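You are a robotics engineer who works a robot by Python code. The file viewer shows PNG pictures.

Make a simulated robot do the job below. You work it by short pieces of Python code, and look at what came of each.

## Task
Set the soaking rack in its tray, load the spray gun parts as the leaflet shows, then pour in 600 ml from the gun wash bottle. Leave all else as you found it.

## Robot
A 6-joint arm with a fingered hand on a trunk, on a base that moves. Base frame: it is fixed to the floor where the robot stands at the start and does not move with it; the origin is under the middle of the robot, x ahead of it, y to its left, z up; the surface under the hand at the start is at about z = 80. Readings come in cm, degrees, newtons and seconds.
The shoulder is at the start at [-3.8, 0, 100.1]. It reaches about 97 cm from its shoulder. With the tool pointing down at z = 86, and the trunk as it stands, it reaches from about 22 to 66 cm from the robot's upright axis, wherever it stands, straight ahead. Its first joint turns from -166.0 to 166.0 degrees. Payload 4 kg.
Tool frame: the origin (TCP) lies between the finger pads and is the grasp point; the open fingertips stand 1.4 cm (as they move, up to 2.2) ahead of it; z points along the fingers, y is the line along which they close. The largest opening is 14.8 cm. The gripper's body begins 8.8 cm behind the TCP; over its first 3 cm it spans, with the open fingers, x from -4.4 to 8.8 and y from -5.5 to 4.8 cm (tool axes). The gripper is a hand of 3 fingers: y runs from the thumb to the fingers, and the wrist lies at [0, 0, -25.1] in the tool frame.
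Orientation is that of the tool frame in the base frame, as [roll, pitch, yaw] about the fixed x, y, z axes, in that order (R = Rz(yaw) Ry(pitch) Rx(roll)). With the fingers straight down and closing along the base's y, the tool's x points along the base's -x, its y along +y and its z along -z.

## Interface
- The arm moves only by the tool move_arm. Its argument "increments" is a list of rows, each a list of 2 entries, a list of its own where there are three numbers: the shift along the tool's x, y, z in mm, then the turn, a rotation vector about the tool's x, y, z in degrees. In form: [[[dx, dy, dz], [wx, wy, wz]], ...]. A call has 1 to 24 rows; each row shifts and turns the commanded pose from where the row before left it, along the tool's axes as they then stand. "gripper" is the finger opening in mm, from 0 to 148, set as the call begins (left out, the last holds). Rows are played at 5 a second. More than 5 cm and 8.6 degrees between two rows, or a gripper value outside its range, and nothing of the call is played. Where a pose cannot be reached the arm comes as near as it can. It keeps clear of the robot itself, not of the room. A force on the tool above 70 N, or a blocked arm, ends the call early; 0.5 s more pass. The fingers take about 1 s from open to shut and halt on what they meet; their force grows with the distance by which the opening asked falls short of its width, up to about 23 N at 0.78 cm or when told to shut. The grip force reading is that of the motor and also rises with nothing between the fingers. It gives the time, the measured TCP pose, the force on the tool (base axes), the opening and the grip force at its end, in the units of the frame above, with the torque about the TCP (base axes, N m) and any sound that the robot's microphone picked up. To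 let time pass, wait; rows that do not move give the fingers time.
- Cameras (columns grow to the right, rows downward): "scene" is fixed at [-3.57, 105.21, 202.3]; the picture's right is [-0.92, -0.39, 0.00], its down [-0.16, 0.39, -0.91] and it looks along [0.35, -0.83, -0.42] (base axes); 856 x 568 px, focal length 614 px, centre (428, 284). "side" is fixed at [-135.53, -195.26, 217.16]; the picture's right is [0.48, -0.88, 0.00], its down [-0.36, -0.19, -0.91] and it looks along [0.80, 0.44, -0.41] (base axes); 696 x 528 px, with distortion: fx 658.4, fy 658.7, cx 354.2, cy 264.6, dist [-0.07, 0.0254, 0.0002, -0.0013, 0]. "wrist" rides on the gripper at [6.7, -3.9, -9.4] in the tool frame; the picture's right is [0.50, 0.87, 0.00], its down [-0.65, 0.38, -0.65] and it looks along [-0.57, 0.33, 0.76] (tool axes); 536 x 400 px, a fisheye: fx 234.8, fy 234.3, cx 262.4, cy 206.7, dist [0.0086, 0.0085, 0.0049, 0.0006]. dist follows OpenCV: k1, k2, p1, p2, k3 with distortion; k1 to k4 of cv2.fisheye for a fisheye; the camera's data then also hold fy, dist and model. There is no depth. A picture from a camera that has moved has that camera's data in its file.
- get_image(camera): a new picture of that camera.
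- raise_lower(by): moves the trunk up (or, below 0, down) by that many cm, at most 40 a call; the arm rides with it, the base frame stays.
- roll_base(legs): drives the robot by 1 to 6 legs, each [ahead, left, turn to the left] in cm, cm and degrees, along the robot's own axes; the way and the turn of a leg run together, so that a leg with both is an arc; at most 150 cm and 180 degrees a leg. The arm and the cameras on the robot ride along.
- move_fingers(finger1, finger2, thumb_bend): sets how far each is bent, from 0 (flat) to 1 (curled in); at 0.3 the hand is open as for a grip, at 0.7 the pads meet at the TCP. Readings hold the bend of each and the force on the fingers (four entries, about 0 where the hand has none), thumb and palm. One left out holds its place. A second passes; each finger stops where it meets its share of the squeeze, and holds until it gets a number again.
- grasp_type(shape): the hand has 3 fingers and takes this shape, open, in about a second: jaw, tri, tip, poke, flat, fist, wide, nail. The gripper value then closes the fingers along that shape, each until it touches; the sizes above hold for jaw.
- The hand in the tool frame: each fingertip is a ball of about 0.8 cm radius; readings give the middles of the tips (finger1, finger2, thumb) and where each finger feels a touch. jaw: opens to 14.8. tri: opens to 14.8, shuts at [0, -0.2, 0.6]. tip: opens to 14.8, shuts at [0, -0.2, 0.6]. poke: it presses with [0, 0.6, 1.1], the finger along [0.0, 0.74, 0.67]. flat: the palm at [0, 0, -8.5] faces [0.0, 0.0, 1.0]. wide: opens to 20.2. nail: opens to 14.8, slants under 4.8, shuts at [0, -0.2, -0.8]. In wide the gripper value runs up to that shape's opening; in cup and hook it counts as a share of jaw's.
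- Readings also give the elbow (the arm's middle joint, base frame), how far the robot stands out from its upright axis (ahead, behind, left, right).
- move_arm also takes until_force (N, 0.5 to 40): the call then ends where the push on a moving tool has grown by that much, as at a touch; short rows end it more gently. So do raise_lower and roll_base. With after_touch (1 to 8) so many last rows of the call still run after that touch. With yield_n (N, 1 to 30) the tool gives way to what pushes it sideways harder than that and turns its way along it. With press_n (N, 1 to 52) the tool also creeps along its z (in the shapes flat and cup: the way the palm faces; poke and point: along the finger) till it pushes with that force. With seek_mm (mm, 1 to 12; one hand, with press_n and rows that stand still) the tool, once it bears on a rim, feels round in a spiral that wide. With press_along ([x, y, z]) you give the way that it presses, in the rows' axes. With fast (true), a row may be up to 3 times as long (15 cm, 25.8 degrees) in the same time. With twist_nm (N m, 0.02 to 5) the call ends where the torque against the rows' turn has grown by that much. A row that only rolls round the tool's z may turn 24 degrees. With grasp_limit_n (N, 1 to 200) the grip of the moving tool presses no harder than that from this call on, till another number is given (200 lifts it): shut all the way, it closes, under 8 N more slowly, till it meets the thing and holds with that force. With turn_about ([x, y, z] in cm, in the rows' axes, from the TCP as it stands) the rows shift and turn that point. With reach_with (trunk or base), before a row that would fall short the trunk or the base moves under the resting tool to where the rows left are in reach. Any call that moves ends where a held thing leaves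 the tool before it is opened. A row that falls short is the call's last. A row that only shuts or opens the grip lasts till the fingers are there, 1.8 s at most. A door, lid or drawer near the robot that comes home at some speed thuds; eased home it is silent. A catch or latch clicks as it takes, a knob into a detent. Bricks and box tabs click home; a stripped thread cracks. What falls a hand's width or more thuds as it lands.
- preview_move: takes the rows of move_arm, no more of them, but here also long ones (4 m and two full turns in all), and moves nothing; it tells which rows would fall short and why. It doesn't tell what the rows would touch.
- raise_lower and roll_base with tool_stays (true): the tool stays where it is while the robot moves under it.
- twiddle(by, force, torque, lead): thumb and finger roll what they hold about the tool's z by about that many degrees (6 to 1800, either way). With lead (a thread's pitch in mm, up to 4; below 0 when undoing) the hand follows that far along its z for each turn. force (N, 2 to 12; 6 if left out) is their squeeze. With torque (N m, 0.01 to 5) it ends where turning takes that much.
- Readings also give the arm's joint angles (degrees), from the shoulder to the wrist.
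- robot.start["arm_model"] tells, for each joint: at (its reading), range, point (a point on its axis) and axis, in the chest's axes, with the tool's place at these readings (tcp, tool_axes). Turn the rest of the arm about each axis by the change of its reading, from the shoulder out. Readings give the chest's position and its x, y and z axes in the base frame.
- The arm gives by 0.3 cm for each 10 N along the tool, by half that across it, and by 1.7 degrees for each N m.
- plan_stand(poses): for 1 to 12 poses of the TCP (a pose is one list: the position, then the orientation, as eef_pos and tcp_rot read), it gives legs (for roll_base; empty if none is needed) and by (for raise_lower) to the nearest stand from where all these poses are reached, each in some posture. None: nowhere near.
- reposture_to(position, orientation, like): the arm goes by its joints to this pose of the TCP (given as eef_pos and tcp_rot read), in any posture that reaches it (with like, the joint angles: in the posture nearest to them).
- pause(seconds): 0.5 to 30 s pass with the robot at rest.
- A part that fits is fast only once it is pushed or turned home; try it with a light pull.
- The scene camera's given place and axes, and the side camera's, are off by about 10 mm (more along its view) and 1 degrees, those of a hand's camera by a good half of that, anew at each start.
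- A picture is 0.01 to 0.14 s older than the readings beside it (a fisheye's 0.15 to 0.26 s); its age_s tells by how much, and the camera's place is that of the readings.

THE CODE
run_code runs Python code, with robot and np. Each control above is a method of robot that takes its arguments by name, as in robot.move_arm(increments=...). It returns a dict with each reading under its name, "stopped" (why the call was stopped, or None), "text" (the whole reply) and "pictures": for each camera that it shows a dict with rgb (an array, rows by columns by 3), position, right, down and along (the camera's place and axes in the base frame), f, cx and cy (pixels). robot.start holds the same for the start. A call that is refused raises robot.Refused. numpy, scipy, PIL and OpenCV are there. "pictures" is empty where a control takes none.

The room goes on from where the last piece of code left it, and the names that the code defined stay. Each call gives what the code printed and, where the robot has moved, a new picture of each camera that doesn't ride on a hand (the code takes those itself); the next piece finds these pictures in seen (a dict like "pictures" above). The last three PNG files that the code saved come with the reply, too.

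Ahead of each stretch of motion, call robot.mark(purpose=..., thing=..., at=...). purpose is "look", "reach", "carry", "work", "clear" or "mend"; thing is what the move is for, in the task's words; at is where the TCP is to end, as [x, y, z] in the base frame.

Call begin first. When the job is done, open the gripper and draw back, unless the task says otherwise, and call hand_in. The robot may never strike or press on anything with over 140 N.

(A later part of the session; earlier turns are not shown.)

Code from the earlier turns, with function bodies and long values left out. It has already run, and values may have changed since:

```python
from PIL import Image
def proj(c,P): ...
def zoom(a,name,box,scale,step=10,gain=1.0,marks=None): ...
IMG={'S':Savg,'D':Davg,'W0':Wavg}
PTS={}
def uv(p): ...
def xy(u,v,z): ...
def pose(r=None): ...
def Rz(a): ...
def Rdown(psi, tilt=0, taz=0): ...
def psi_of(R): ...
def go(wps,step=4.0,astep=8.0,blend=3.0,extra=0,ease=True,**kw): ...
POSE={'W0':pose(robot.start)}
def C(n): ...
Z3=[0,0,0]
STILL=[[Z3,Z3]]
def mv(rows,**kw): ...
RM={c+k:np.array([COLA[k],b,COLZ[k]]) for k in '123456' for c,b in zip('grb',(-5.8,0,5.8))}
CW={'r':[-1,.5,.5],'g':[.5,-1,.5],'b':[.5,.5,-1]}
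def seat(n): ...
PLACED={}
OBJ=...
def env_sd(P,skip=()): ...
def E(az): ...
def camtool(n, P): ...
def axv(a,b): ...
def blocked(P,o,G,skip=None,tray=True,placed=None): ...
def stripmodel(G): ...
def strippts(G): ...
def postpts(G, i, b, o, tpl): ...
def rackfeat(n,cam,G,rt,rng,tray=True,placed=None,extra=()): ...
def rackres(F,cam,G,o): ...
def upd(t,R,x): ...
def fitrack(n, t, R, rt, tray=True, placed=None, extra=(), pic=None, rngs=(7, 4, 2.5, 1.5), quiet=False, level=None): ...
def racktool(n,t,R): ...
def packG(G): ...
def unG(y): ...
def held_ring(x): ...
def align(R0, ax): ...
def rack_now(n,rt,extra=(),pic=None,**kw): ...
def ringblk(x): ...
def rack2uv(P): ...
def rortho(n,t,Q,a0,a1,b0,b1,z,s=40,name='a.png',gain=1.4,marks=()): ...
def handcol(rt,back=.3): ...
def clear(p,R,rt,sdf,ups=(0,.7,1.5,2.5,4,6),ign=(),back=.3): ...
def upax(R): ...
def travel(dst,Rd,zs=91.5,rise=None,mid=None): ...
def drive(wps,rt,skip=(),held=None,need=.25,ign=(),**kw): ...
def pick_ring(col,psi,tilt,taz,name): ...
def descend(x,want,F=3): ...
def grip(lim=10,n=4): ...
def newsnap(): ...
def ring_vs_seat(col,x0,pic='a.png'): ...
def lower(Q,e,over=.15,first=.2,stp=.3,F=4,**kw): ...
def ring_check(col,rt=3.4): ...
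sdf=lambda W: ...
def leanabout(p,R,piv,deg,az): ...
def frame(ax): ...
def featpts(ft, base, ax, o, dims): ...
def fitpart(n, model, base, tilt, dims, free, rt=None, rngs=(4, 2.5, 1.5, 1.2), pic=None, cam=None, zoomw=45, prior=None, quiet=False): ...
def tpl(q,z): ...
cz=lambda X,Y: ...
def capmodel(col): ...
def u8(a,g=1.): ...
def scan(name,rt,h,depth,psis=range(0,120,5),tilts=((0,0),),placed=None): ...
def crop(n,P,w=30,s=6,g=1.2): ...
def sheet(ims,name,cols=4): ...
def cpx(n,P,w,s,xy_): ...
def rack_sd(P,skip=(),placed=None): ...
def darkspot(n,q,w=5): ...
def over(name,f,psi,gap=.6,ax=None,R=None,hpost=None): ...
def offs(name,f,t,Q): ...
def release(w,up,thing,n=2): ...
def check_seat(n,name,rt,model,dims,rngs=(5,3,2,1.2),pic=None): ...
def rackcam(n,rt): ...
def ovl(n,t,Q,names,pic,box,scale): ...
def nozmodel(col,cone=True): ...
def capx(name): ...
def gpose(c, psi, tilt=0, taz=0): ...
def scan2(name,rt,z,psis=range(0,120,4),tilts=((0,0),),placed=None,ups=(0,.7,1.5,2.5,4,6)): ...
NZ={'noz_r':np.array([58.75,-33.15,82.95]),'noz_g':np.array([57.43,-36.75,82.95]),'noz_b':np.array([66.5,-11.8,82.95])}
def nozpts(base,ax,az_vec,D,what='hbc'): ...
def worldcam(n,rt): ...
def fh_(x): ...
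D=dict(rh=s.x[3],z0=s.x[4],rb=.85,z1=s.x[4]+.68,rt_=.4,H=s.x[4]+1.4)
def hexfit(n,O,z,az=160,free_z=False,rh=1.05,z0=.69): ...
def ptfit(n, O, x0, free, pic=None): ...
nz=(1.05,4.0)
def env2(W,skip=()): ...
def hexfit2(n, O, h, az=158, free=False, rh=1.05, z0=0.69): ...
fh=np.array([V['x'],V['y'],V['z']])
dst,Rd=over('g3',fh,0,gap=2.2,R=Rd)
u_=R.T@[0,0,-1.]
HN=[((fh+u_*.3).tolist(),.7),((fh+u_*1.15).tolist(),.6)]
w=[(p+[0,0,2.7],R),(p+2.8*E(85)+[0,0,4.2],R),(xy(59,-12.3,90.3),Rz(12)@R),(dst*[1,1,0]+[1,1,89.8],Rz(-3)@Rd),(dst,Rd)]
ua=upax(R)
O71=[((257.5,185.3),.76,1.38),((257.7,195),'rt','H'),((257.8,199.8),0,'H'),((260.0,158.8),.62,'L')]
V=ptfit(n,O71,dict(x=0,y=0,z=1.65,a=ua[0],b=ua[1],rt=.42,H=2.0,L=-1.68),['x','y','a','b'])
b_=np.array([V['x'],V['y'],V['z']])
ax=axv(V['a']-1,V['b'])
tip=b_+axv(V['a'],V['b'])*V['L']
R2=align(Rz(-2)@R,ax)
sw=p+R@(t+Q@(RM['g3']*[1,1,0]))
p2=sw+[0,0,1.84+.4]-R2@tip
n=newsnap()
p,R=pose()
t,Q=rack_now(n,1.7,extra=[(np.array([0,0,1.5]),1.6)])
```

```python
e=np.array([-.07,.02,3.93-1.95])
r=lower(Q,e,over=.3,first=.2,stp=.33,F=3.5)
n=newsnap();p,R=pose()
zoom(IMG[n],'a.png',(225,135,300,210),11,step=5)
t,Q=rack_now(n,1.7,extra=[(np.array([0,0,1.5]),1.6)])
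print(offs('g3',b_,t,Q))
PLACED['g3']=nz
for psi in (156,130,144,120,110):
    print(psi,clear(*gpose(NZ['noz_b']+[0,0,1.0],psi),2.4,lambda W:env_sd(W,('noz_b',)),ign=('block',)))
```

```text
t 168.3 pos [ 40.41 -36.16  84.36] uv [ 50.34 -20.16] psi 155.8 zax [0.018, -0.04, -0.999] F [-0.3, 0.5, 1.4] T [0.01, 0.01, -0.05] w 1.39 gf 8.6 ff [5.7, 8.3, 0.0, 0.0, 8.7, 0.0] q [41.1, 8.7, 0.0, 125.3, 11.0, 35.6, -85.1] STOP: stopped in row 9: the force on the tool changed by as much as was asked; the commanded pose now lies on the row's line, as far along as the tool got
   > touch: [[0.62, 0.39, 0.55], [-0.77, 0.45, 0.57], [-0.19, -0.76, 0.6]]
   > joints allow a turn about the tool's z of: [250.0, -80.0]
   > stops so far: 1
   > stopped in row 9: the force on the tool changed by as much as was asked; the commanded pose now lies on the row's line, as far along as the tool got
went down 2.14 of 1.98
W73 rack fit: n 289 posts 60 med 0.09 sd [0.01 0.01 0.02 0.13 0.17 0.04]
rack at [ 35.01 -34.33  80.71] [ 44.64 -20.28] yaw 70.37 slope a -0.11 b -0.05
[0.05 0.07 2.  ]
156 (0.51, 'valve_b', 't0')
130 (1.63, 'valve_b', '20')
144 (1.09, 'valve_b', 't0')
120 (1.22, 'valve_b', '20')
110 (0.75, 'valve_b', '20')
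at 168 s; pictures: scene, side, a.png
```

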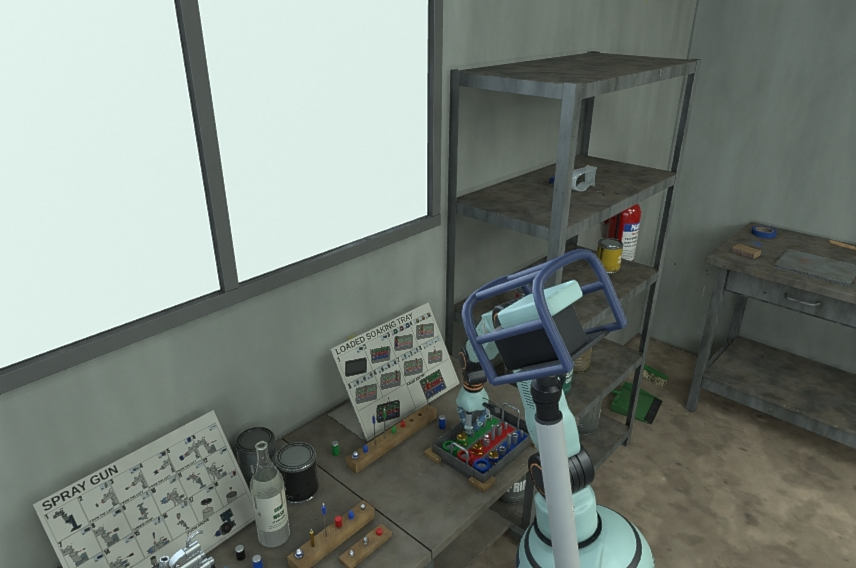

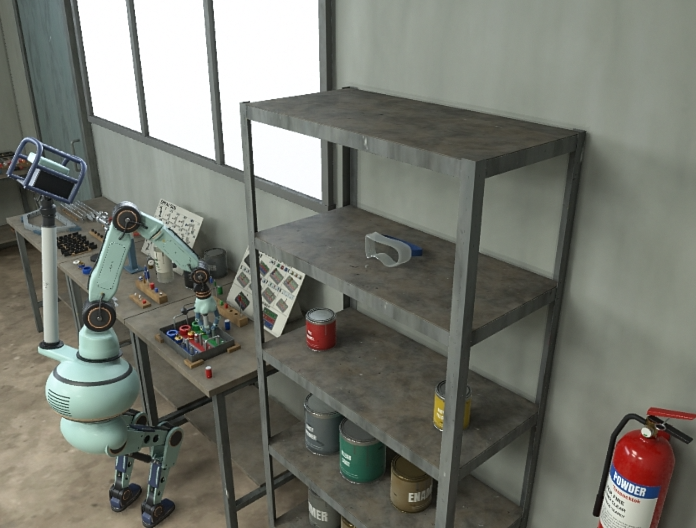

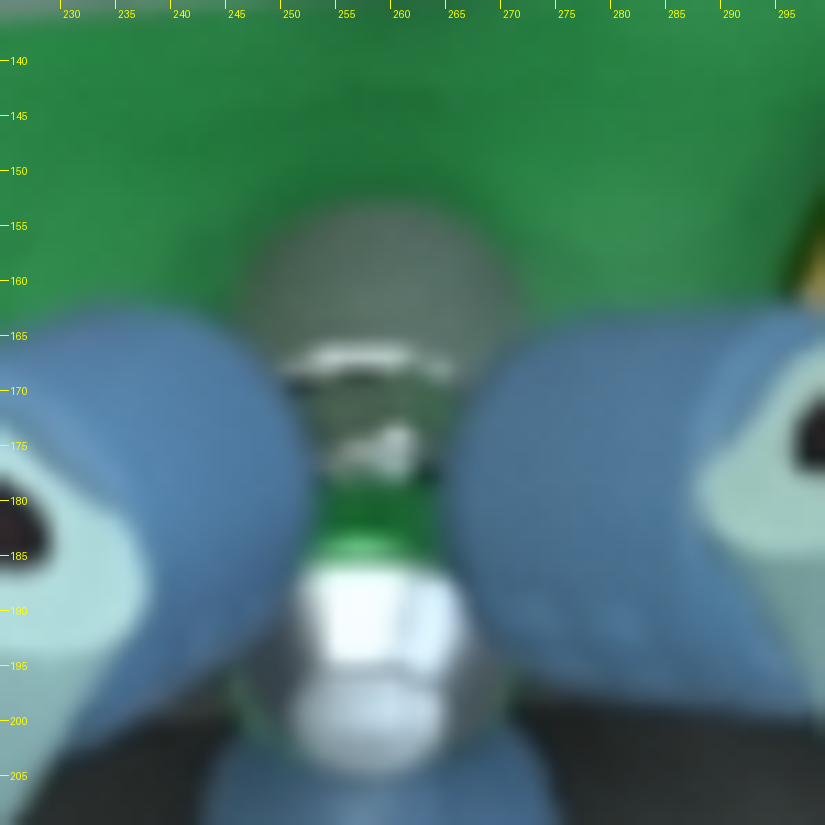

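```python
r=release(19.5,4.0,'green fluid nozzle')
n1=newsnap();p,R=pose()
NZ['noz_b']=xy(66.4,11.55,83.4);OBJ['noz_b']=(NZ['noz_b'][:2],.85,85.4)
hov=NZ['noz_b']+[0,0,4.7]
w=[(p+[.8,1.5,2.3],Rdown(155)),(xy(57,7,90.5),Rdown(152)),(xy(63.5,12,89.3),Rdown(152)),(hov,Rdown(152))]
robot.mark(purpose='reach',thing='blue fluid nozzle',at=(hov-[0,0,3.2]).round(1).tolist())
r=drive(w,2.35,extra=3,gripper=27,need=.5,blend=4)
n=newsnap();p,R=pose();print(n)
Image.fromarray(u8(IMG[n1])).resize((1072,800),Image.BICUBIC).save('b.png')
Image.fromarray(u8(IMG[n])).resize((1072,800),Image.BICUBIC).save('w.png')
M=proj(C(n),nozpts(NZ['noz_b'],np.array([0,0,1.]),E(158),D,'h'));q=M.mean(0).round().astype(int);zoom(IMG[n],'a.png',(q[0]-22,q[1]-20,q[0]+22,q[1]+24),18,step=5,marks=M)
```

```text
t 170.2 pos [ 40.49 -35.97  88.48] uv [ 50.35 -19.95] psi 155.8 zax [0.018, -0.04, -0.999] F [0.0, -0.2, 0.3] T [-0.06, 0.01, -0.01] w 1.91 gf 0.1 ff [0.1, 0.1, 0.1, 0.0, 0.0, 0.1] q [41.8, 4.2, 0.0, 123.1, 9.7, 42.3, -84.0] STOP: None
   > joints allow a turn about the tool's z of: [250.0, -90.0]
   > stops so far: 1
clearance (1.25, 'noz_b', '2tip', 10) rows 11
t 173.2 pos [ 66.23 -12.03  88.01] uv [66.35 11.35] psi 151.5 zax [-0.009, -0.002, -1.0] F [0.2, -0.5, 0.2] T [0.02, 0.03, 0.0] w 2.71 gf 0.1 ff [0.1, 0.0, 0.0, 0.0, 0.0, 0.0] q [1.4, 25.1, 0.0, 85.1, 0.3, 58.9, -33.3] STOP: None
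   > mean force: [0.05, 0.01, 0.03]
   > joints allow a turn about the tool's z of: [200.0, -140.0]
   > stops so far: 1
W75
at 173 s; pictures: scene, side, b.png, w.png, a.png
```

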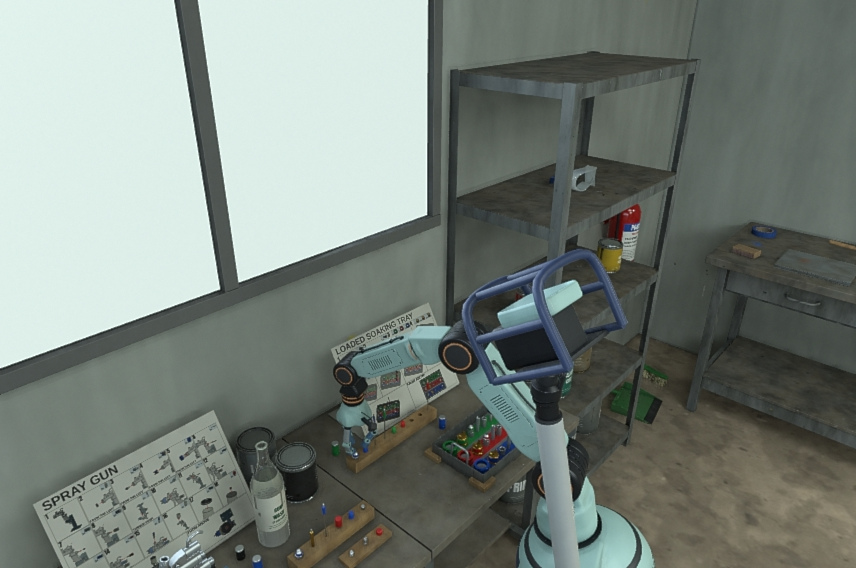

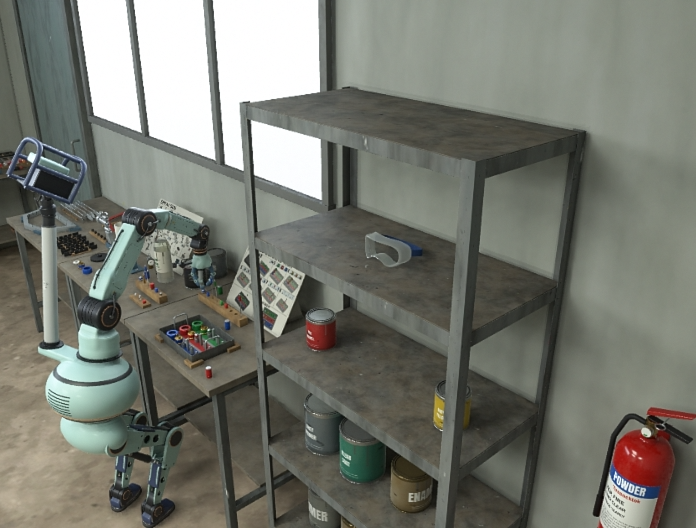

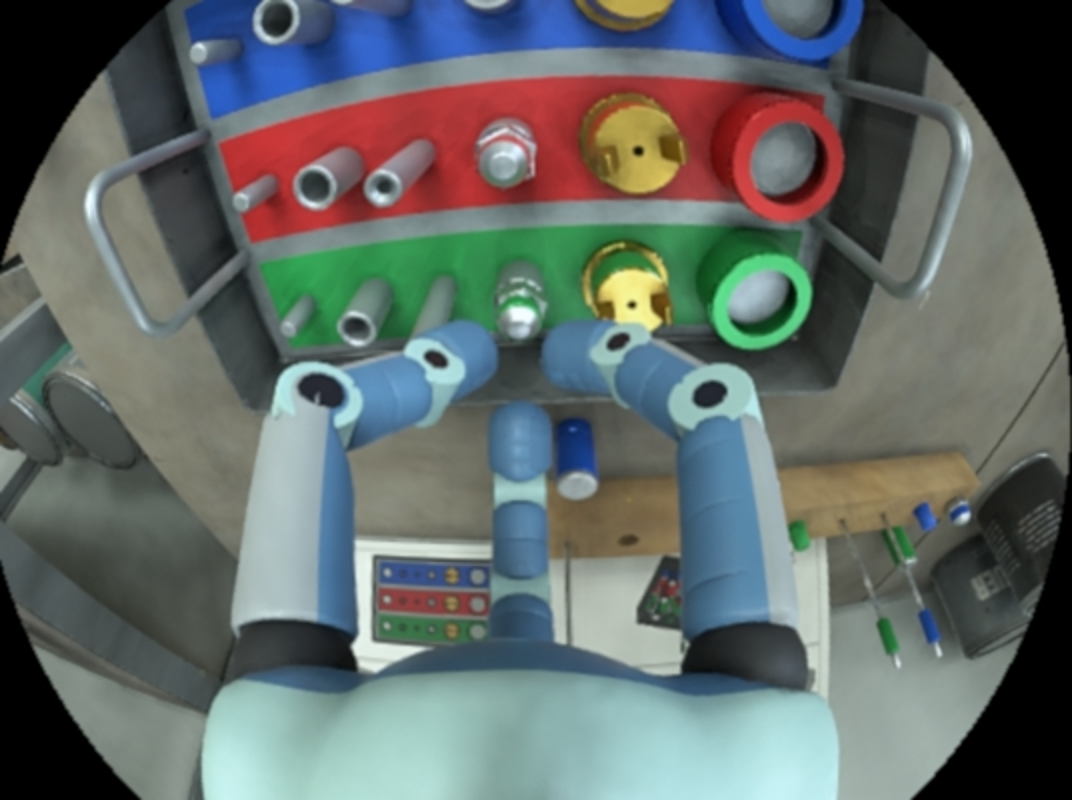

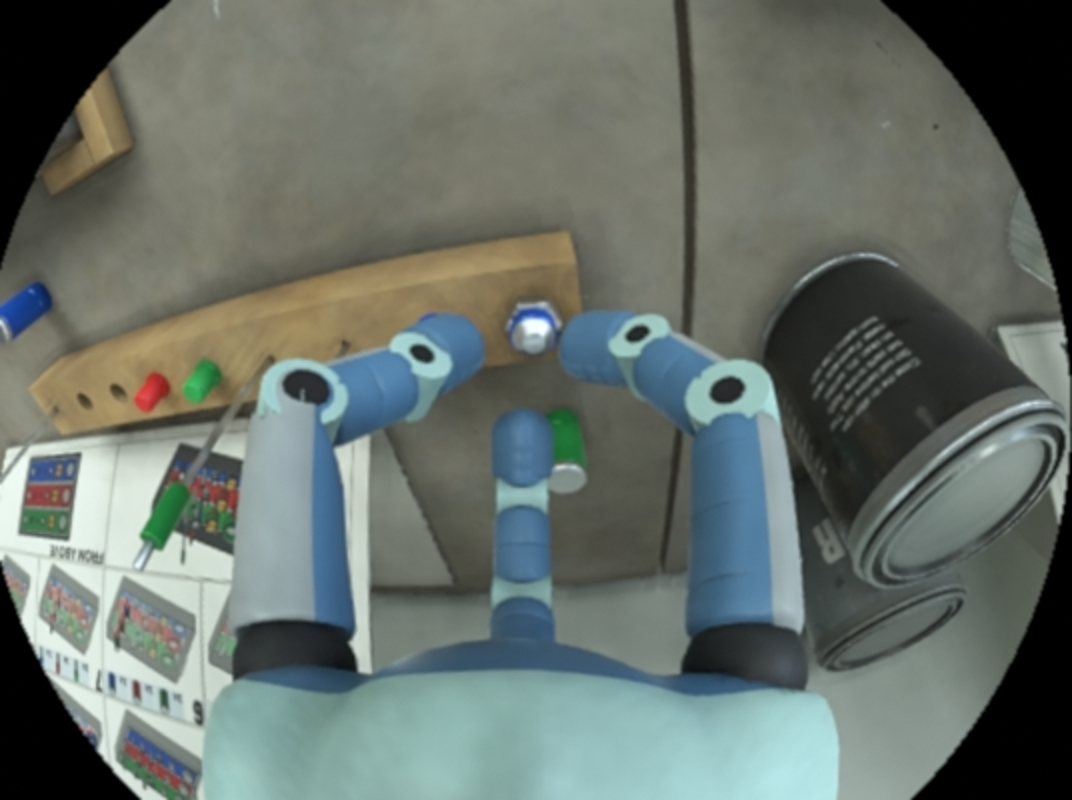

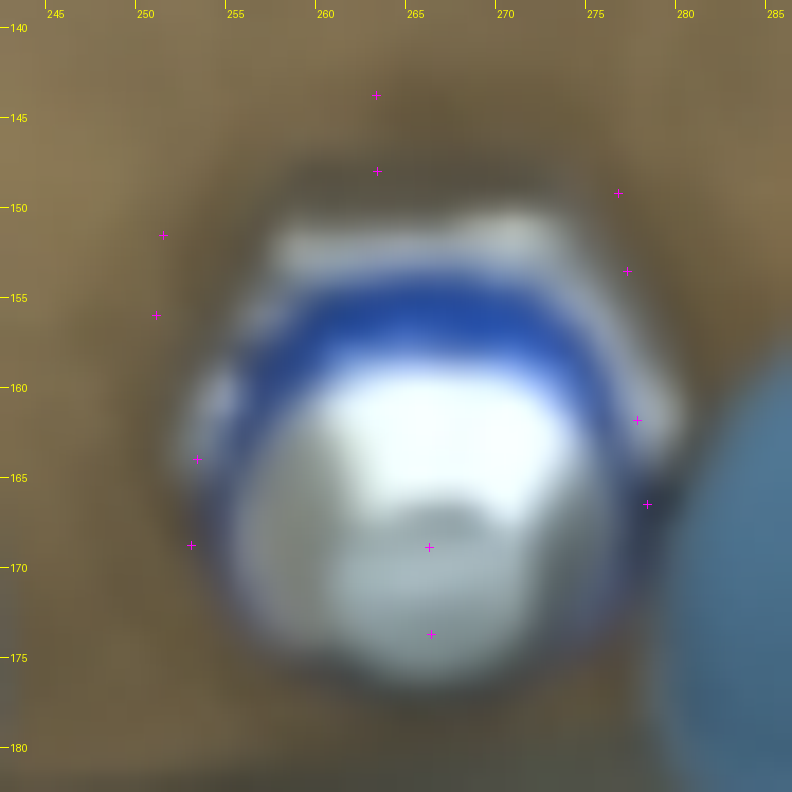

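```python
O75=[((273.3,150.2),-30,1),((257.8,151.3),30,1),((280.7,161.5),-90,1),((251.7,164),90,1)]
hexfit2(n,O75,4.6,az=155,free=True);d=hexfit2(n,O75,4.5,az=155)
p,R=pose()
mv_=d+[0,0,.85]-R@[0,0,.7];print(mv_)
dn=R.T@[0,0,-1.];lat=R.T@(mv_*[1,1,0]);H=-mv_[2]
rows=[[(10*(lat+dn*.7)).tolist(),Z3],[(10*dn*.9).tolist(),Z3],[(10*dn*(H-2.2)).tolist(),Z3]]+[[(10*dn*.25).tolist(),Z3]]*5
r=mv(rows,until_force=2.5);print((p-pose()[0]).round(2))
n=newsnap();zoom(IMG[n],'b.png',(225,145,300,220),10,step=5)
if pose()[0][2]<85.15:
    r=grip(9)
    n=newsnap();print(n)
    zoom(IMG[n],'a.png',(235,160,285,210),16,step=5)
```

```text
hex [  0.07   0.35 156.67   4.53] 0.5
hex [  0.06   0.35 156.67   4.5 ] 0.5
[ 0.06  0.36 -2.95]
t 175.7 pos [ 66.38 -11.71  84.94] uv [66.38 11.7 ] psi 151.6 zax [-0.006, 0.0, -1.0] F [0.0, -1.0, -0.9] T [-0.02, 0.01, 0.01] w 2.77 gf 0.0 ff [0.0, 0.0, 0.1, 0.1, 0.0, 0.0] q [1.0, 27.6, 0.0, 86.3, 0.2, 55.2, -32.9] STOP: stopped in row 8: the force on the tool changed by as much as was asked; the commanded pose now lies on the row's line, as far along as the tool got
   > joints allow a turn about the tool's z of: [200.0, -140.0]
   > stops so far: 1
   > stopped in row 8: the force on the tool changed by as much as was asked; the commanded pose now lies on the row's line, as far along as the tool got
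[-0.15 -0.32  3.07]
t 177.2 pos [ 66.56 -11.84  85.09] uv [66.6  11.64] psi 151.5 zax [-0.006, 0.0, -1.0] F [0.1, 0.9, 2.9] T [0.01, 0.04, -0.01] w 1.91 gf 4.6 ff [3.7, 2.9, 0.0, 0.0, 2.9, 0.1] q [1.0, 27.5, 0.0, 86.2, 0.2, 55.3, -32.8] STOP: None
   > mean force: [0.23, -0.04, 1.7]
   > touch: [[0.89, 0.41, 0.72], [-0.7, 0.46, 0.66], [0.07, -0.98, 0.74]]
   > joints allow a turn about the tool's z of: [200.0, -140.0]
   > stops so far: 1
[[1.33, 0.84, 0.47], [-1.2, 0.69, 0.48], [0.02, -1.41, 0.41]]
W77
at 177 s; pictures: scene, side, b.png, a.png
```

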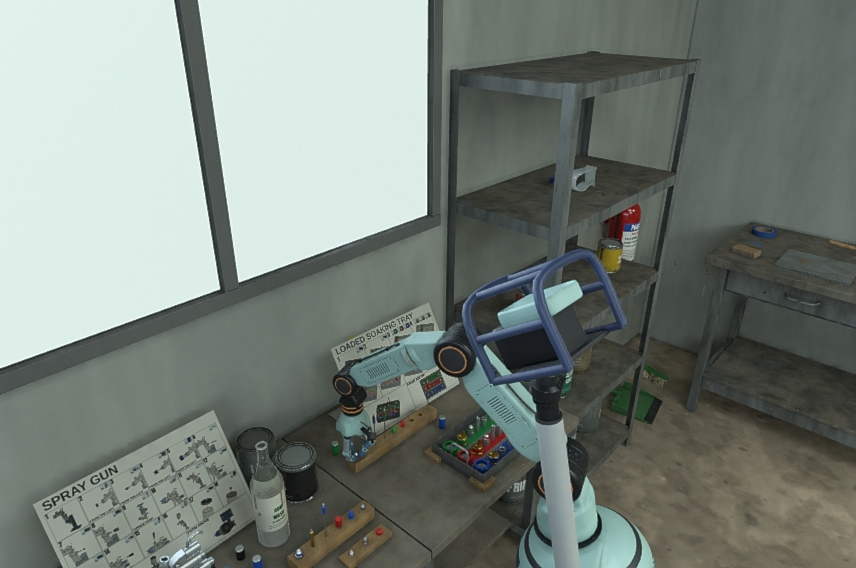

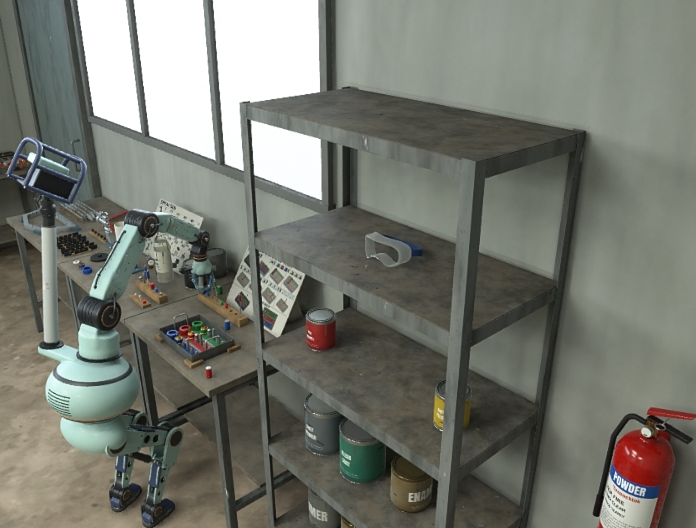

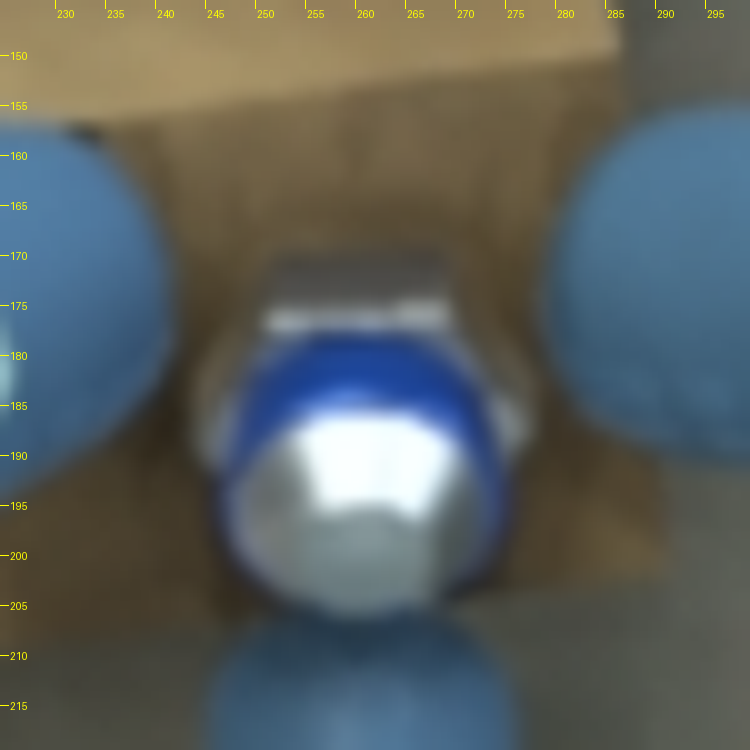

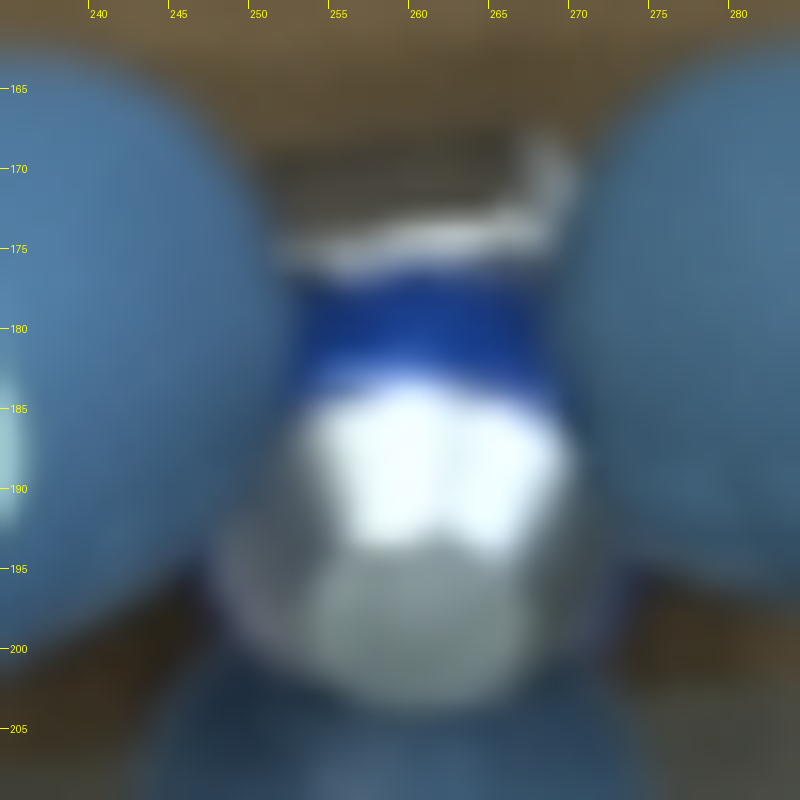

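```python
r=mv(STILL*2,gripper=0,grasp_limit_n=10.5)
assert min(r['finger forces'][0],r['finger forces'][1],r['finger forces'][4])>2.5
fh=np.array([.03,-.05,1.65]);del OBJ['noz_b']
dst,Rd=over('b3',fh,156,gap=2.2);p,R=pose()
HN=[([0,0,2.0],.7),([0,0,2.9],.6)]
robot.mark(purpose='carry',thing='blue fluid nozzle',at=(dst-[0,0,2.1]).round(1).tolist())
w=[(p+[0,0,2.8],R),(xy(62,11.8,90.5),R),(xy(54,5,92.3),Rdown(153)),(xy(40,-17.5,91.8),Rd),(dst,Rd)]
r=drive(w,1.7,skip=('b3',),held=HN,extra=3,blend=2.5,ign=('block',),need=.25)
n=newsnap();p,R=pose()
zoom(IMG[n],'a.png',(225,135,300,210),11,step=5)
t,Q=rack_now(n,1.7,extra=[(np.array([0,0,1.5]),1.6)],pic='b.png')
print(offs('b3',fh,t,Q))
```

```text
t 177.7 pos [ 66.57 -11.84  85.1 ] uv [66.6  11.64] psi 151.5 zax [-0.006, 0.0, -1.0] F [0.2, -0.4, 3.5] T [0.02, 0.03, -0.03] w 1.9 gf 4.7 ff [3.8, 2.9, 0.0, 0.1, 2.9, 0.0] q [1.0, 27.5, 0.0, 86.2, 0.2, 55.3, -32.8] STOP: None
   > mean force: [0.18, 0.5, 3.24]
   > touch: [[0.88, 0.47, 0.75], [-0.78, 0.46, 0.59], [-0.04, -1.01, 0.8]]
   > joints allow a turn about the tool's z of: [200.0, -140.0]
   > stops so far: 1
clearance (0.39, 'b4', 't0', 13) rows 14
t 181.2 pos [ 29.4  -32.33  86.13] uv [ 38.68 -20.32] psi 156.0 zax [0.003, 0.002, -1.0] F [0.6, -0.1, -0.6] T [0.0, -0.02, 0.02] w 1.65 gf 10.6 ff [7.0, 6.7, 0.0, 0.0, 7.8, 0.0] q [51.5, -3.7, 0.0, 141.1, 15.3, 36.3, -99.5] STOP: None
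   > mean force: [0.04, 0.03, -0.3]
   > touch: [[0.76, 0.37, 0.47], [-0.75, 0.28, 0.5], [-0.03, -0.86, 0.53]]
   > joints allow a turn about the tool's z of: [270.0, -70.0]
   > stops so far: 1
W78 rack fit: n 79 posts 35 med 0.1 sd [0.06 0.02 0.04 0.33 0.3  0.45]
rack at [ 34.9  -34.2   80.84] [ 44.49 -20.2 ] yaw 70.24 slope a -0.07 b 0.19
[0.07 0.07 3.62]
at 181 s; pictures: scene, side, a.png, b.png
```

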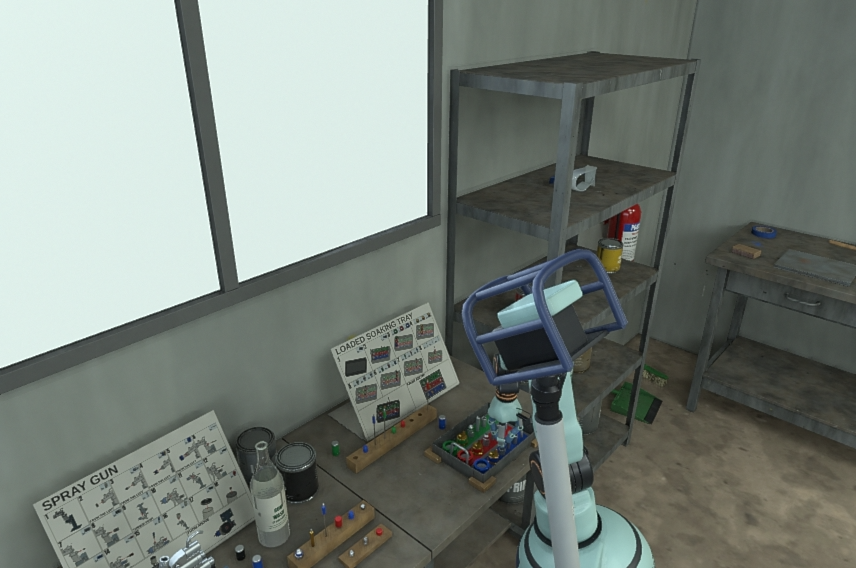

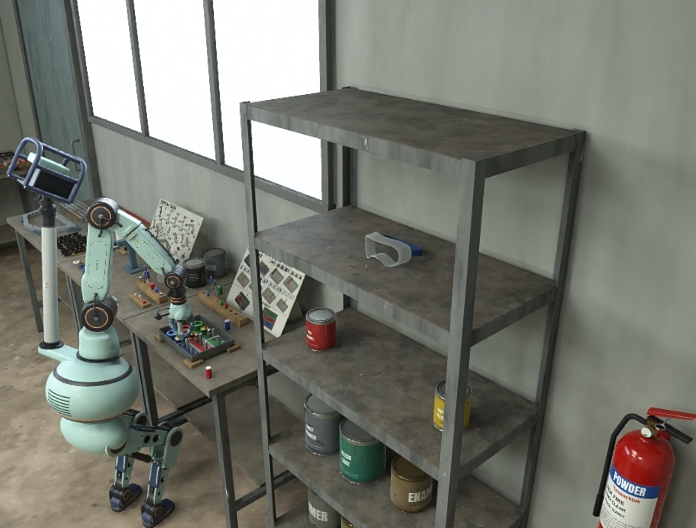

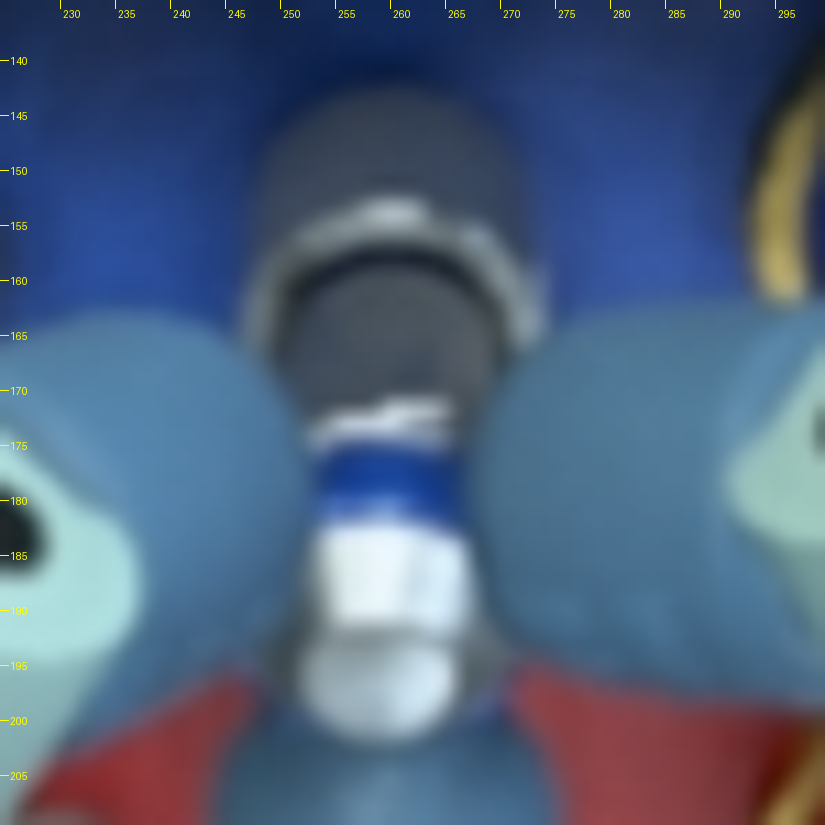

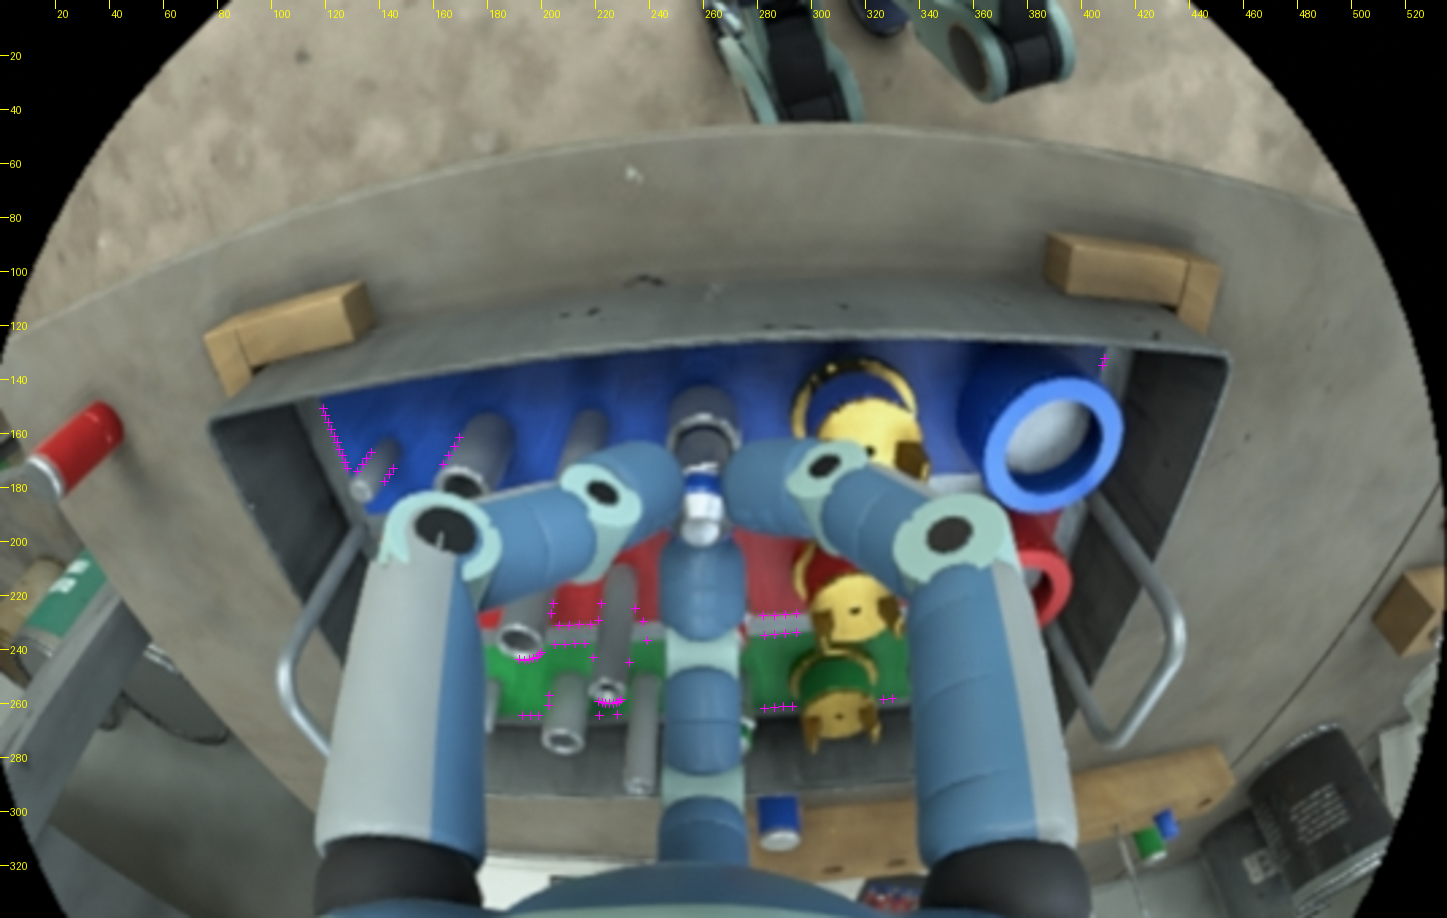

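```python
V=ptfit(n,[((259,182),.76,1.38),((259,191.7),'rt','H'),((259,196.7),0,'H'),((259.7,158.5),.62,'L')],dict(x=0,y=0,z=1.7,a=0,b=0,rt=.42,H=2.0,L=-1.68),['x','y','a','b'])
b_=np.array([V['x'],V['y'],V['z']]);ax=axv(V['a'],V['b']);tip=b_+ax*V['L'];print(offs('b3',b_,t,Q),offs('b3',tip,t,Q),np.degrees(Q.T@ax)[:2])
e=offs('b3',tip,t,Q);e[:2]=np.clip(e[:2],-.06,.06);e[2]=1.63
r=lower(Q,e,over=.35,first=.1,stp=.3,F=3.5)
n=newsnap();p,R=pose()
zoom(IMG[n],'a.png',(225,135,300,210),11,step=5)
t,Q=rack_now(n,1.7,extra=[(np.array([0,0,1.5]),1.6)])
print(offs('b3',b_,t,Q))
```

```text
W78 {'x': 0.0, 'y': -0.15, 'a': 1.99, 'b': -1.29} [ 0.2 -1.3 -0.   0.1 -0.1  1.2 -0.1  0.1]
[-0.03  0.1   3.57] [-0.02  0.02  1.89] [-0.19  2.67]
t 183.8 pos [ 29.5  -32.41  84.49] uv [ 38.81 -20.37] psi 156.0 zax [0.001, 0.001, -1.0] F [0.5, -0.5, 0.6] T [0.01, 0.02, 0.02] w 1.63 gf 10.8 ff [7.5, 6.6, 0.0, 0.0, 8.5, 0.0] q [50.9, -1.1, 0.0, 141.9, 16.5, 33.0, -100.3] STOP: stopped in row 9: the force on the tool changed by as much as was asked; the commanded pose now lies on the row's line, as far along as the tool got
   > touch: [[0.8, 0.23, 0.53], [-0.66, 0.33, 0.52], [0.02, -0.91, 0.54]]
   > joints allow a turn about the tool's z of: [270.0, -70.0]
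   > stops so far: 1
   > stopped in row 9: the force on the tool changed by as much as was asked; the commanded pose now lies on the row's line, as far along as the tool got
went down 1.64 of 1.63
W79 rack fit: n 57 posts 19 med 0.08 sd [0.08 0.03 0.06 0.32 0.4  0.47]
rack at [ 34.87 -34.21  80.84] [ 44.47 -20.22] yaw 70.39 slope a 0.09 b 0.24
[-0.03 -0.04  1.93]
at 184 s; pictures: scene, side, a.png
```

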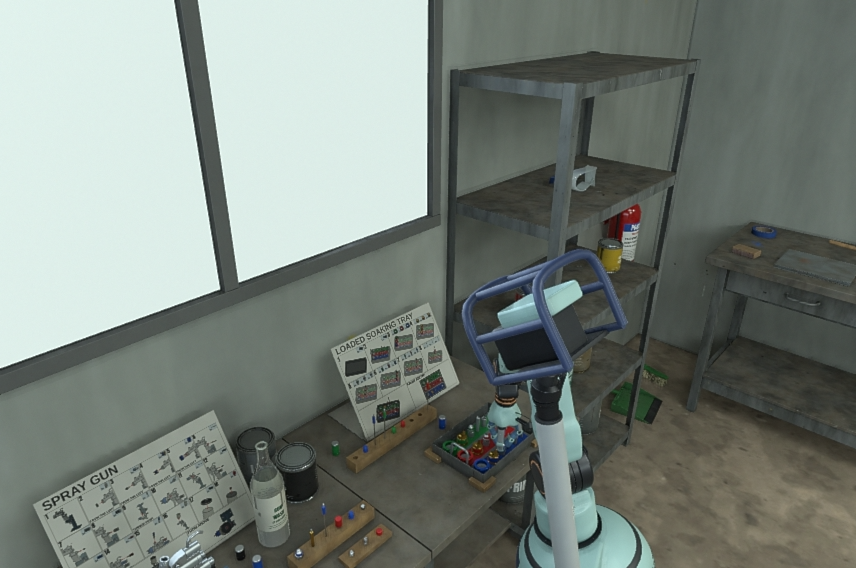

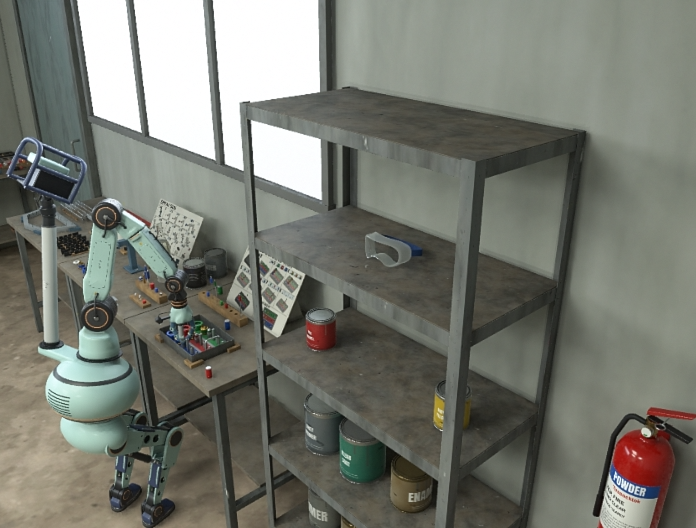

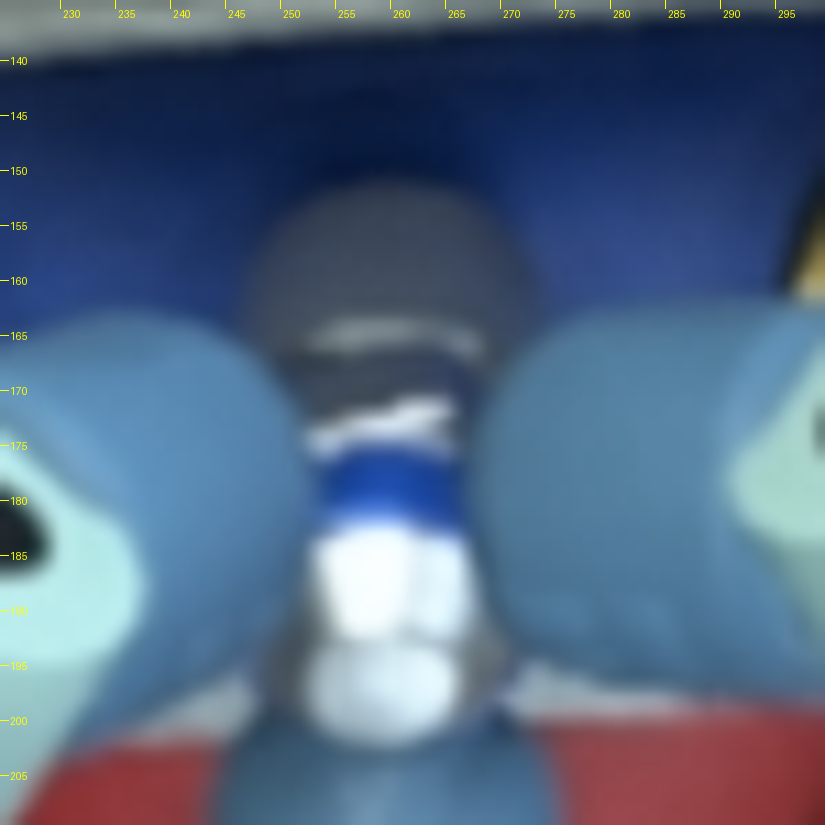

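```python
PLACED['b3']=nz
def kscan(name,rt,z,tilts,psis=range(0,120,5),placed=None):
    return [(clear(*gpose(seat(name)+[0,0,z],psi,t,az),rt,lambda W:rack_sd(W,(name,),placed),ups=(0,.6,1.2,2,3,4.5),ign=('plate',)),psi,t,az) for psi in psis for t,az in tilts]
tl=[(0,0)]+[(t,az) for t in (8,15,22) for az in range(10,360,30)]
import time
for name in ('r6','b6','g6'):
    for z in (3.05,3.6,4.2):
        o=kscan(name,2.1,z,tl)
        print(name,z,[max([x for x in o if x[2]==t]) for t in (0,8,15,22)])
```

```text
r6 3.05 [((-0.68, 'r5', 'tback'), 10, 0, 0), ((-0.81, 'r5', 'tback'), 10, 8, 130), ((-0.78, 'r5', 't0'), 0, 15, 100), ((-0.68, 'h-1', '2back'), 30, 22, 70)]
r6 3.6 [((-0.62, 'h-1', '11'), 10, 0, 0), ((-0.59, 'r5', 'tback'), 15, 8, 70), ((-0.56, 'r5', 'tback'), 5, 15, 130), ((-0.52, 'r5', 'tback'), 25, 22, 40)]
r6 4.2 [((-0.62, 'h-1', '11'), 10, 0, 0), ((-0.32, 'h-1', '11'), 10, 8, 70), ((-0.3, 'h-1', '11'), 10, 15, 130), ((-0.29, 'h-1', '2back'), 20, 22, 40)]
b6 3.05 [((-0.08, 'b5', 'tback'), 35, 0, 0), ((0.06, 'b5', 't0'), 40, 8, 10), ((0.15, 'wright', '2back'), 50, 15, 70), ((0.26, 'b5', 't0'), 50, 22, 40)]
b6 3.6 [((0.16, 'wright', '2back'), 40, 0, 0), ((0.27, 'wright', '2back'), 40, 8, 340), ((0.36, 'wright', '2back'), 40, 15, 340), ((0.48, 'wright', '2back'), 55, 22, 40)]
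b6 4.2 [((0.45, 'wright', '2back'), 40, 0, 0), ((0.55, 'wright', '2back'), 45, 8, 40), ((0.73, 'wright', '2back'), 50, 15, 40), ((0.94, 'b5', 't0'), 55, 22, 40)]
g6 3.05 [((-0.06, 'wright', '2back'), 100, 0, 0), ((0.08, 'wright', '2back'), 95, 8, 100), ((0.19, 'wright', '2back'), 90, 15, 100), ((0.29, 'wfar', '1back'), 90, 22, 70)]
g6 3.6 [((0.2, 'wright', '2back'), 100, 0, 0), ((0.3, 'wright', '2back'), 100, 8, 160), ((0.39, 'g5', '1back'), 100, 15, 160), ((0.51, 'wright', '2back'), 85, 22, 100)]
g6 4.2 [((0.48, 'wright', '2back'), 100, 0, 0), ((0.58, 'wright', '2back'), 95, 8, 100), ((0.75, 'wright', '2back'), 90, 15, 100), ((0.86, 'wfar', '1back'), 85, 22, 100)]
at 184 s; pictures: none, as the robot has not moved
```

```python
KND=dict(rb=1.0,z1=3.3,H=3.55,rc=.98)
def knobmodel(col,bottom=True):
    w=np.array(CW[col],float)
    m=[(('c','rb','z1','near'),-w),(('s','rb',.2,'z1'),w),(('c','rc','H','far'),None)]
    if bottom: m.append((('c','rb',0.,'near'),w))
    return m
KN={}
ims=[]
for n_,nm in (('W62','knob_b'),('W68','knob_b'),('W44','knob_r'),('W45','knob_r'),('W57','knob_g'),('W58','knob_g')):
    p,R=POSE[n_];b0=camtool(n_,PTS[nm]*[1,1,0]+[0,0,80.15])
    f_,tl_,dm=fitpart(n_,knobmodel(nm[-1]),b0,upax(R),KND,['x','y','rb','z1','H','rc'],rngs=(6,4,3,2,1.2),pic='k.png',zoomw=40)
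    print('   ',p+R@f_,uv(p+R@f_));ims.append(Image.open('k.png').resize((480,480)));KN.setdefault(nm,[]).append(p+R@f_)
sheet(ims,'a.png',3)
```

```text
W62 {'x': 1.441, 'y': -9.477, 'rb': 1.04, 'z1': 3.641, 'H': 3.74, 'rc': 0.992} n 93 med 0.1 sd [0.02 0.02 0.01 0.04 0.06 0.02]
    [ 50.34 -37.64  80.15] [ 60.17 -18.15  80.15]
W68 {'x': 0.355, 'y': -6.757, 'rb': 1.039, 'z1': 3.636, 'H': 3.891, 'rc': 0.979} n 85 med 0.1 sd [0.02 0.01 0.01 0.03 0.05 0.02]
    [ 50.32 -37.53  80.1 ] [ 60.12 -18.06  80.1 ]
W44 {'x': 4.015, 'y': -5.326, 'rb': 1.083, 'z1': 3.681, 'H': 3.307, 'rc': 0.996} n 94 med 0.11 sd [0.03 0.01 0.02 0.07 0.11 0.01]
    [ 18.76 -53.65  80.3 ] [ 35.98 -44.    80.3 ]
W45 {'x': 3.796, 'y': -5.175, 'rb': 1.044, 'z1': 3.661, 'H': 3.609, 'rc': 0.969} n 96 med 0.11 sd [0.02 0.01 0.01 0.04 0.05 0.01]
    [ 18.68 -53.6   80.26] [ 35.88 -43.98  80.26]
W57 {'x': 2.782, 'y': -6.19, 'rb': 1.068, 'z1': 3.595, 'H': 3.638, 'rc': 0.995} n 89 med 0.18 sd [0.02 0.01 0.02 0.05 0.08 0.02]
    [ 74.54 -14.37  80.22] [74.96 11.99 80.22]
W58 {'x': 2.938, 'y': -6.508, 'rb': 1.051, 'z1': 3.607, 'H': 3.807, 'rc': 0.977} n 91 med 0.12 sd [0.02 0.01 0.01 0.03 0.04 0.01]
    [ 74.65 -14.3   80.08] [75.03 12.1  80.08]
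at 184 s; pictures: k.png, a.png
```

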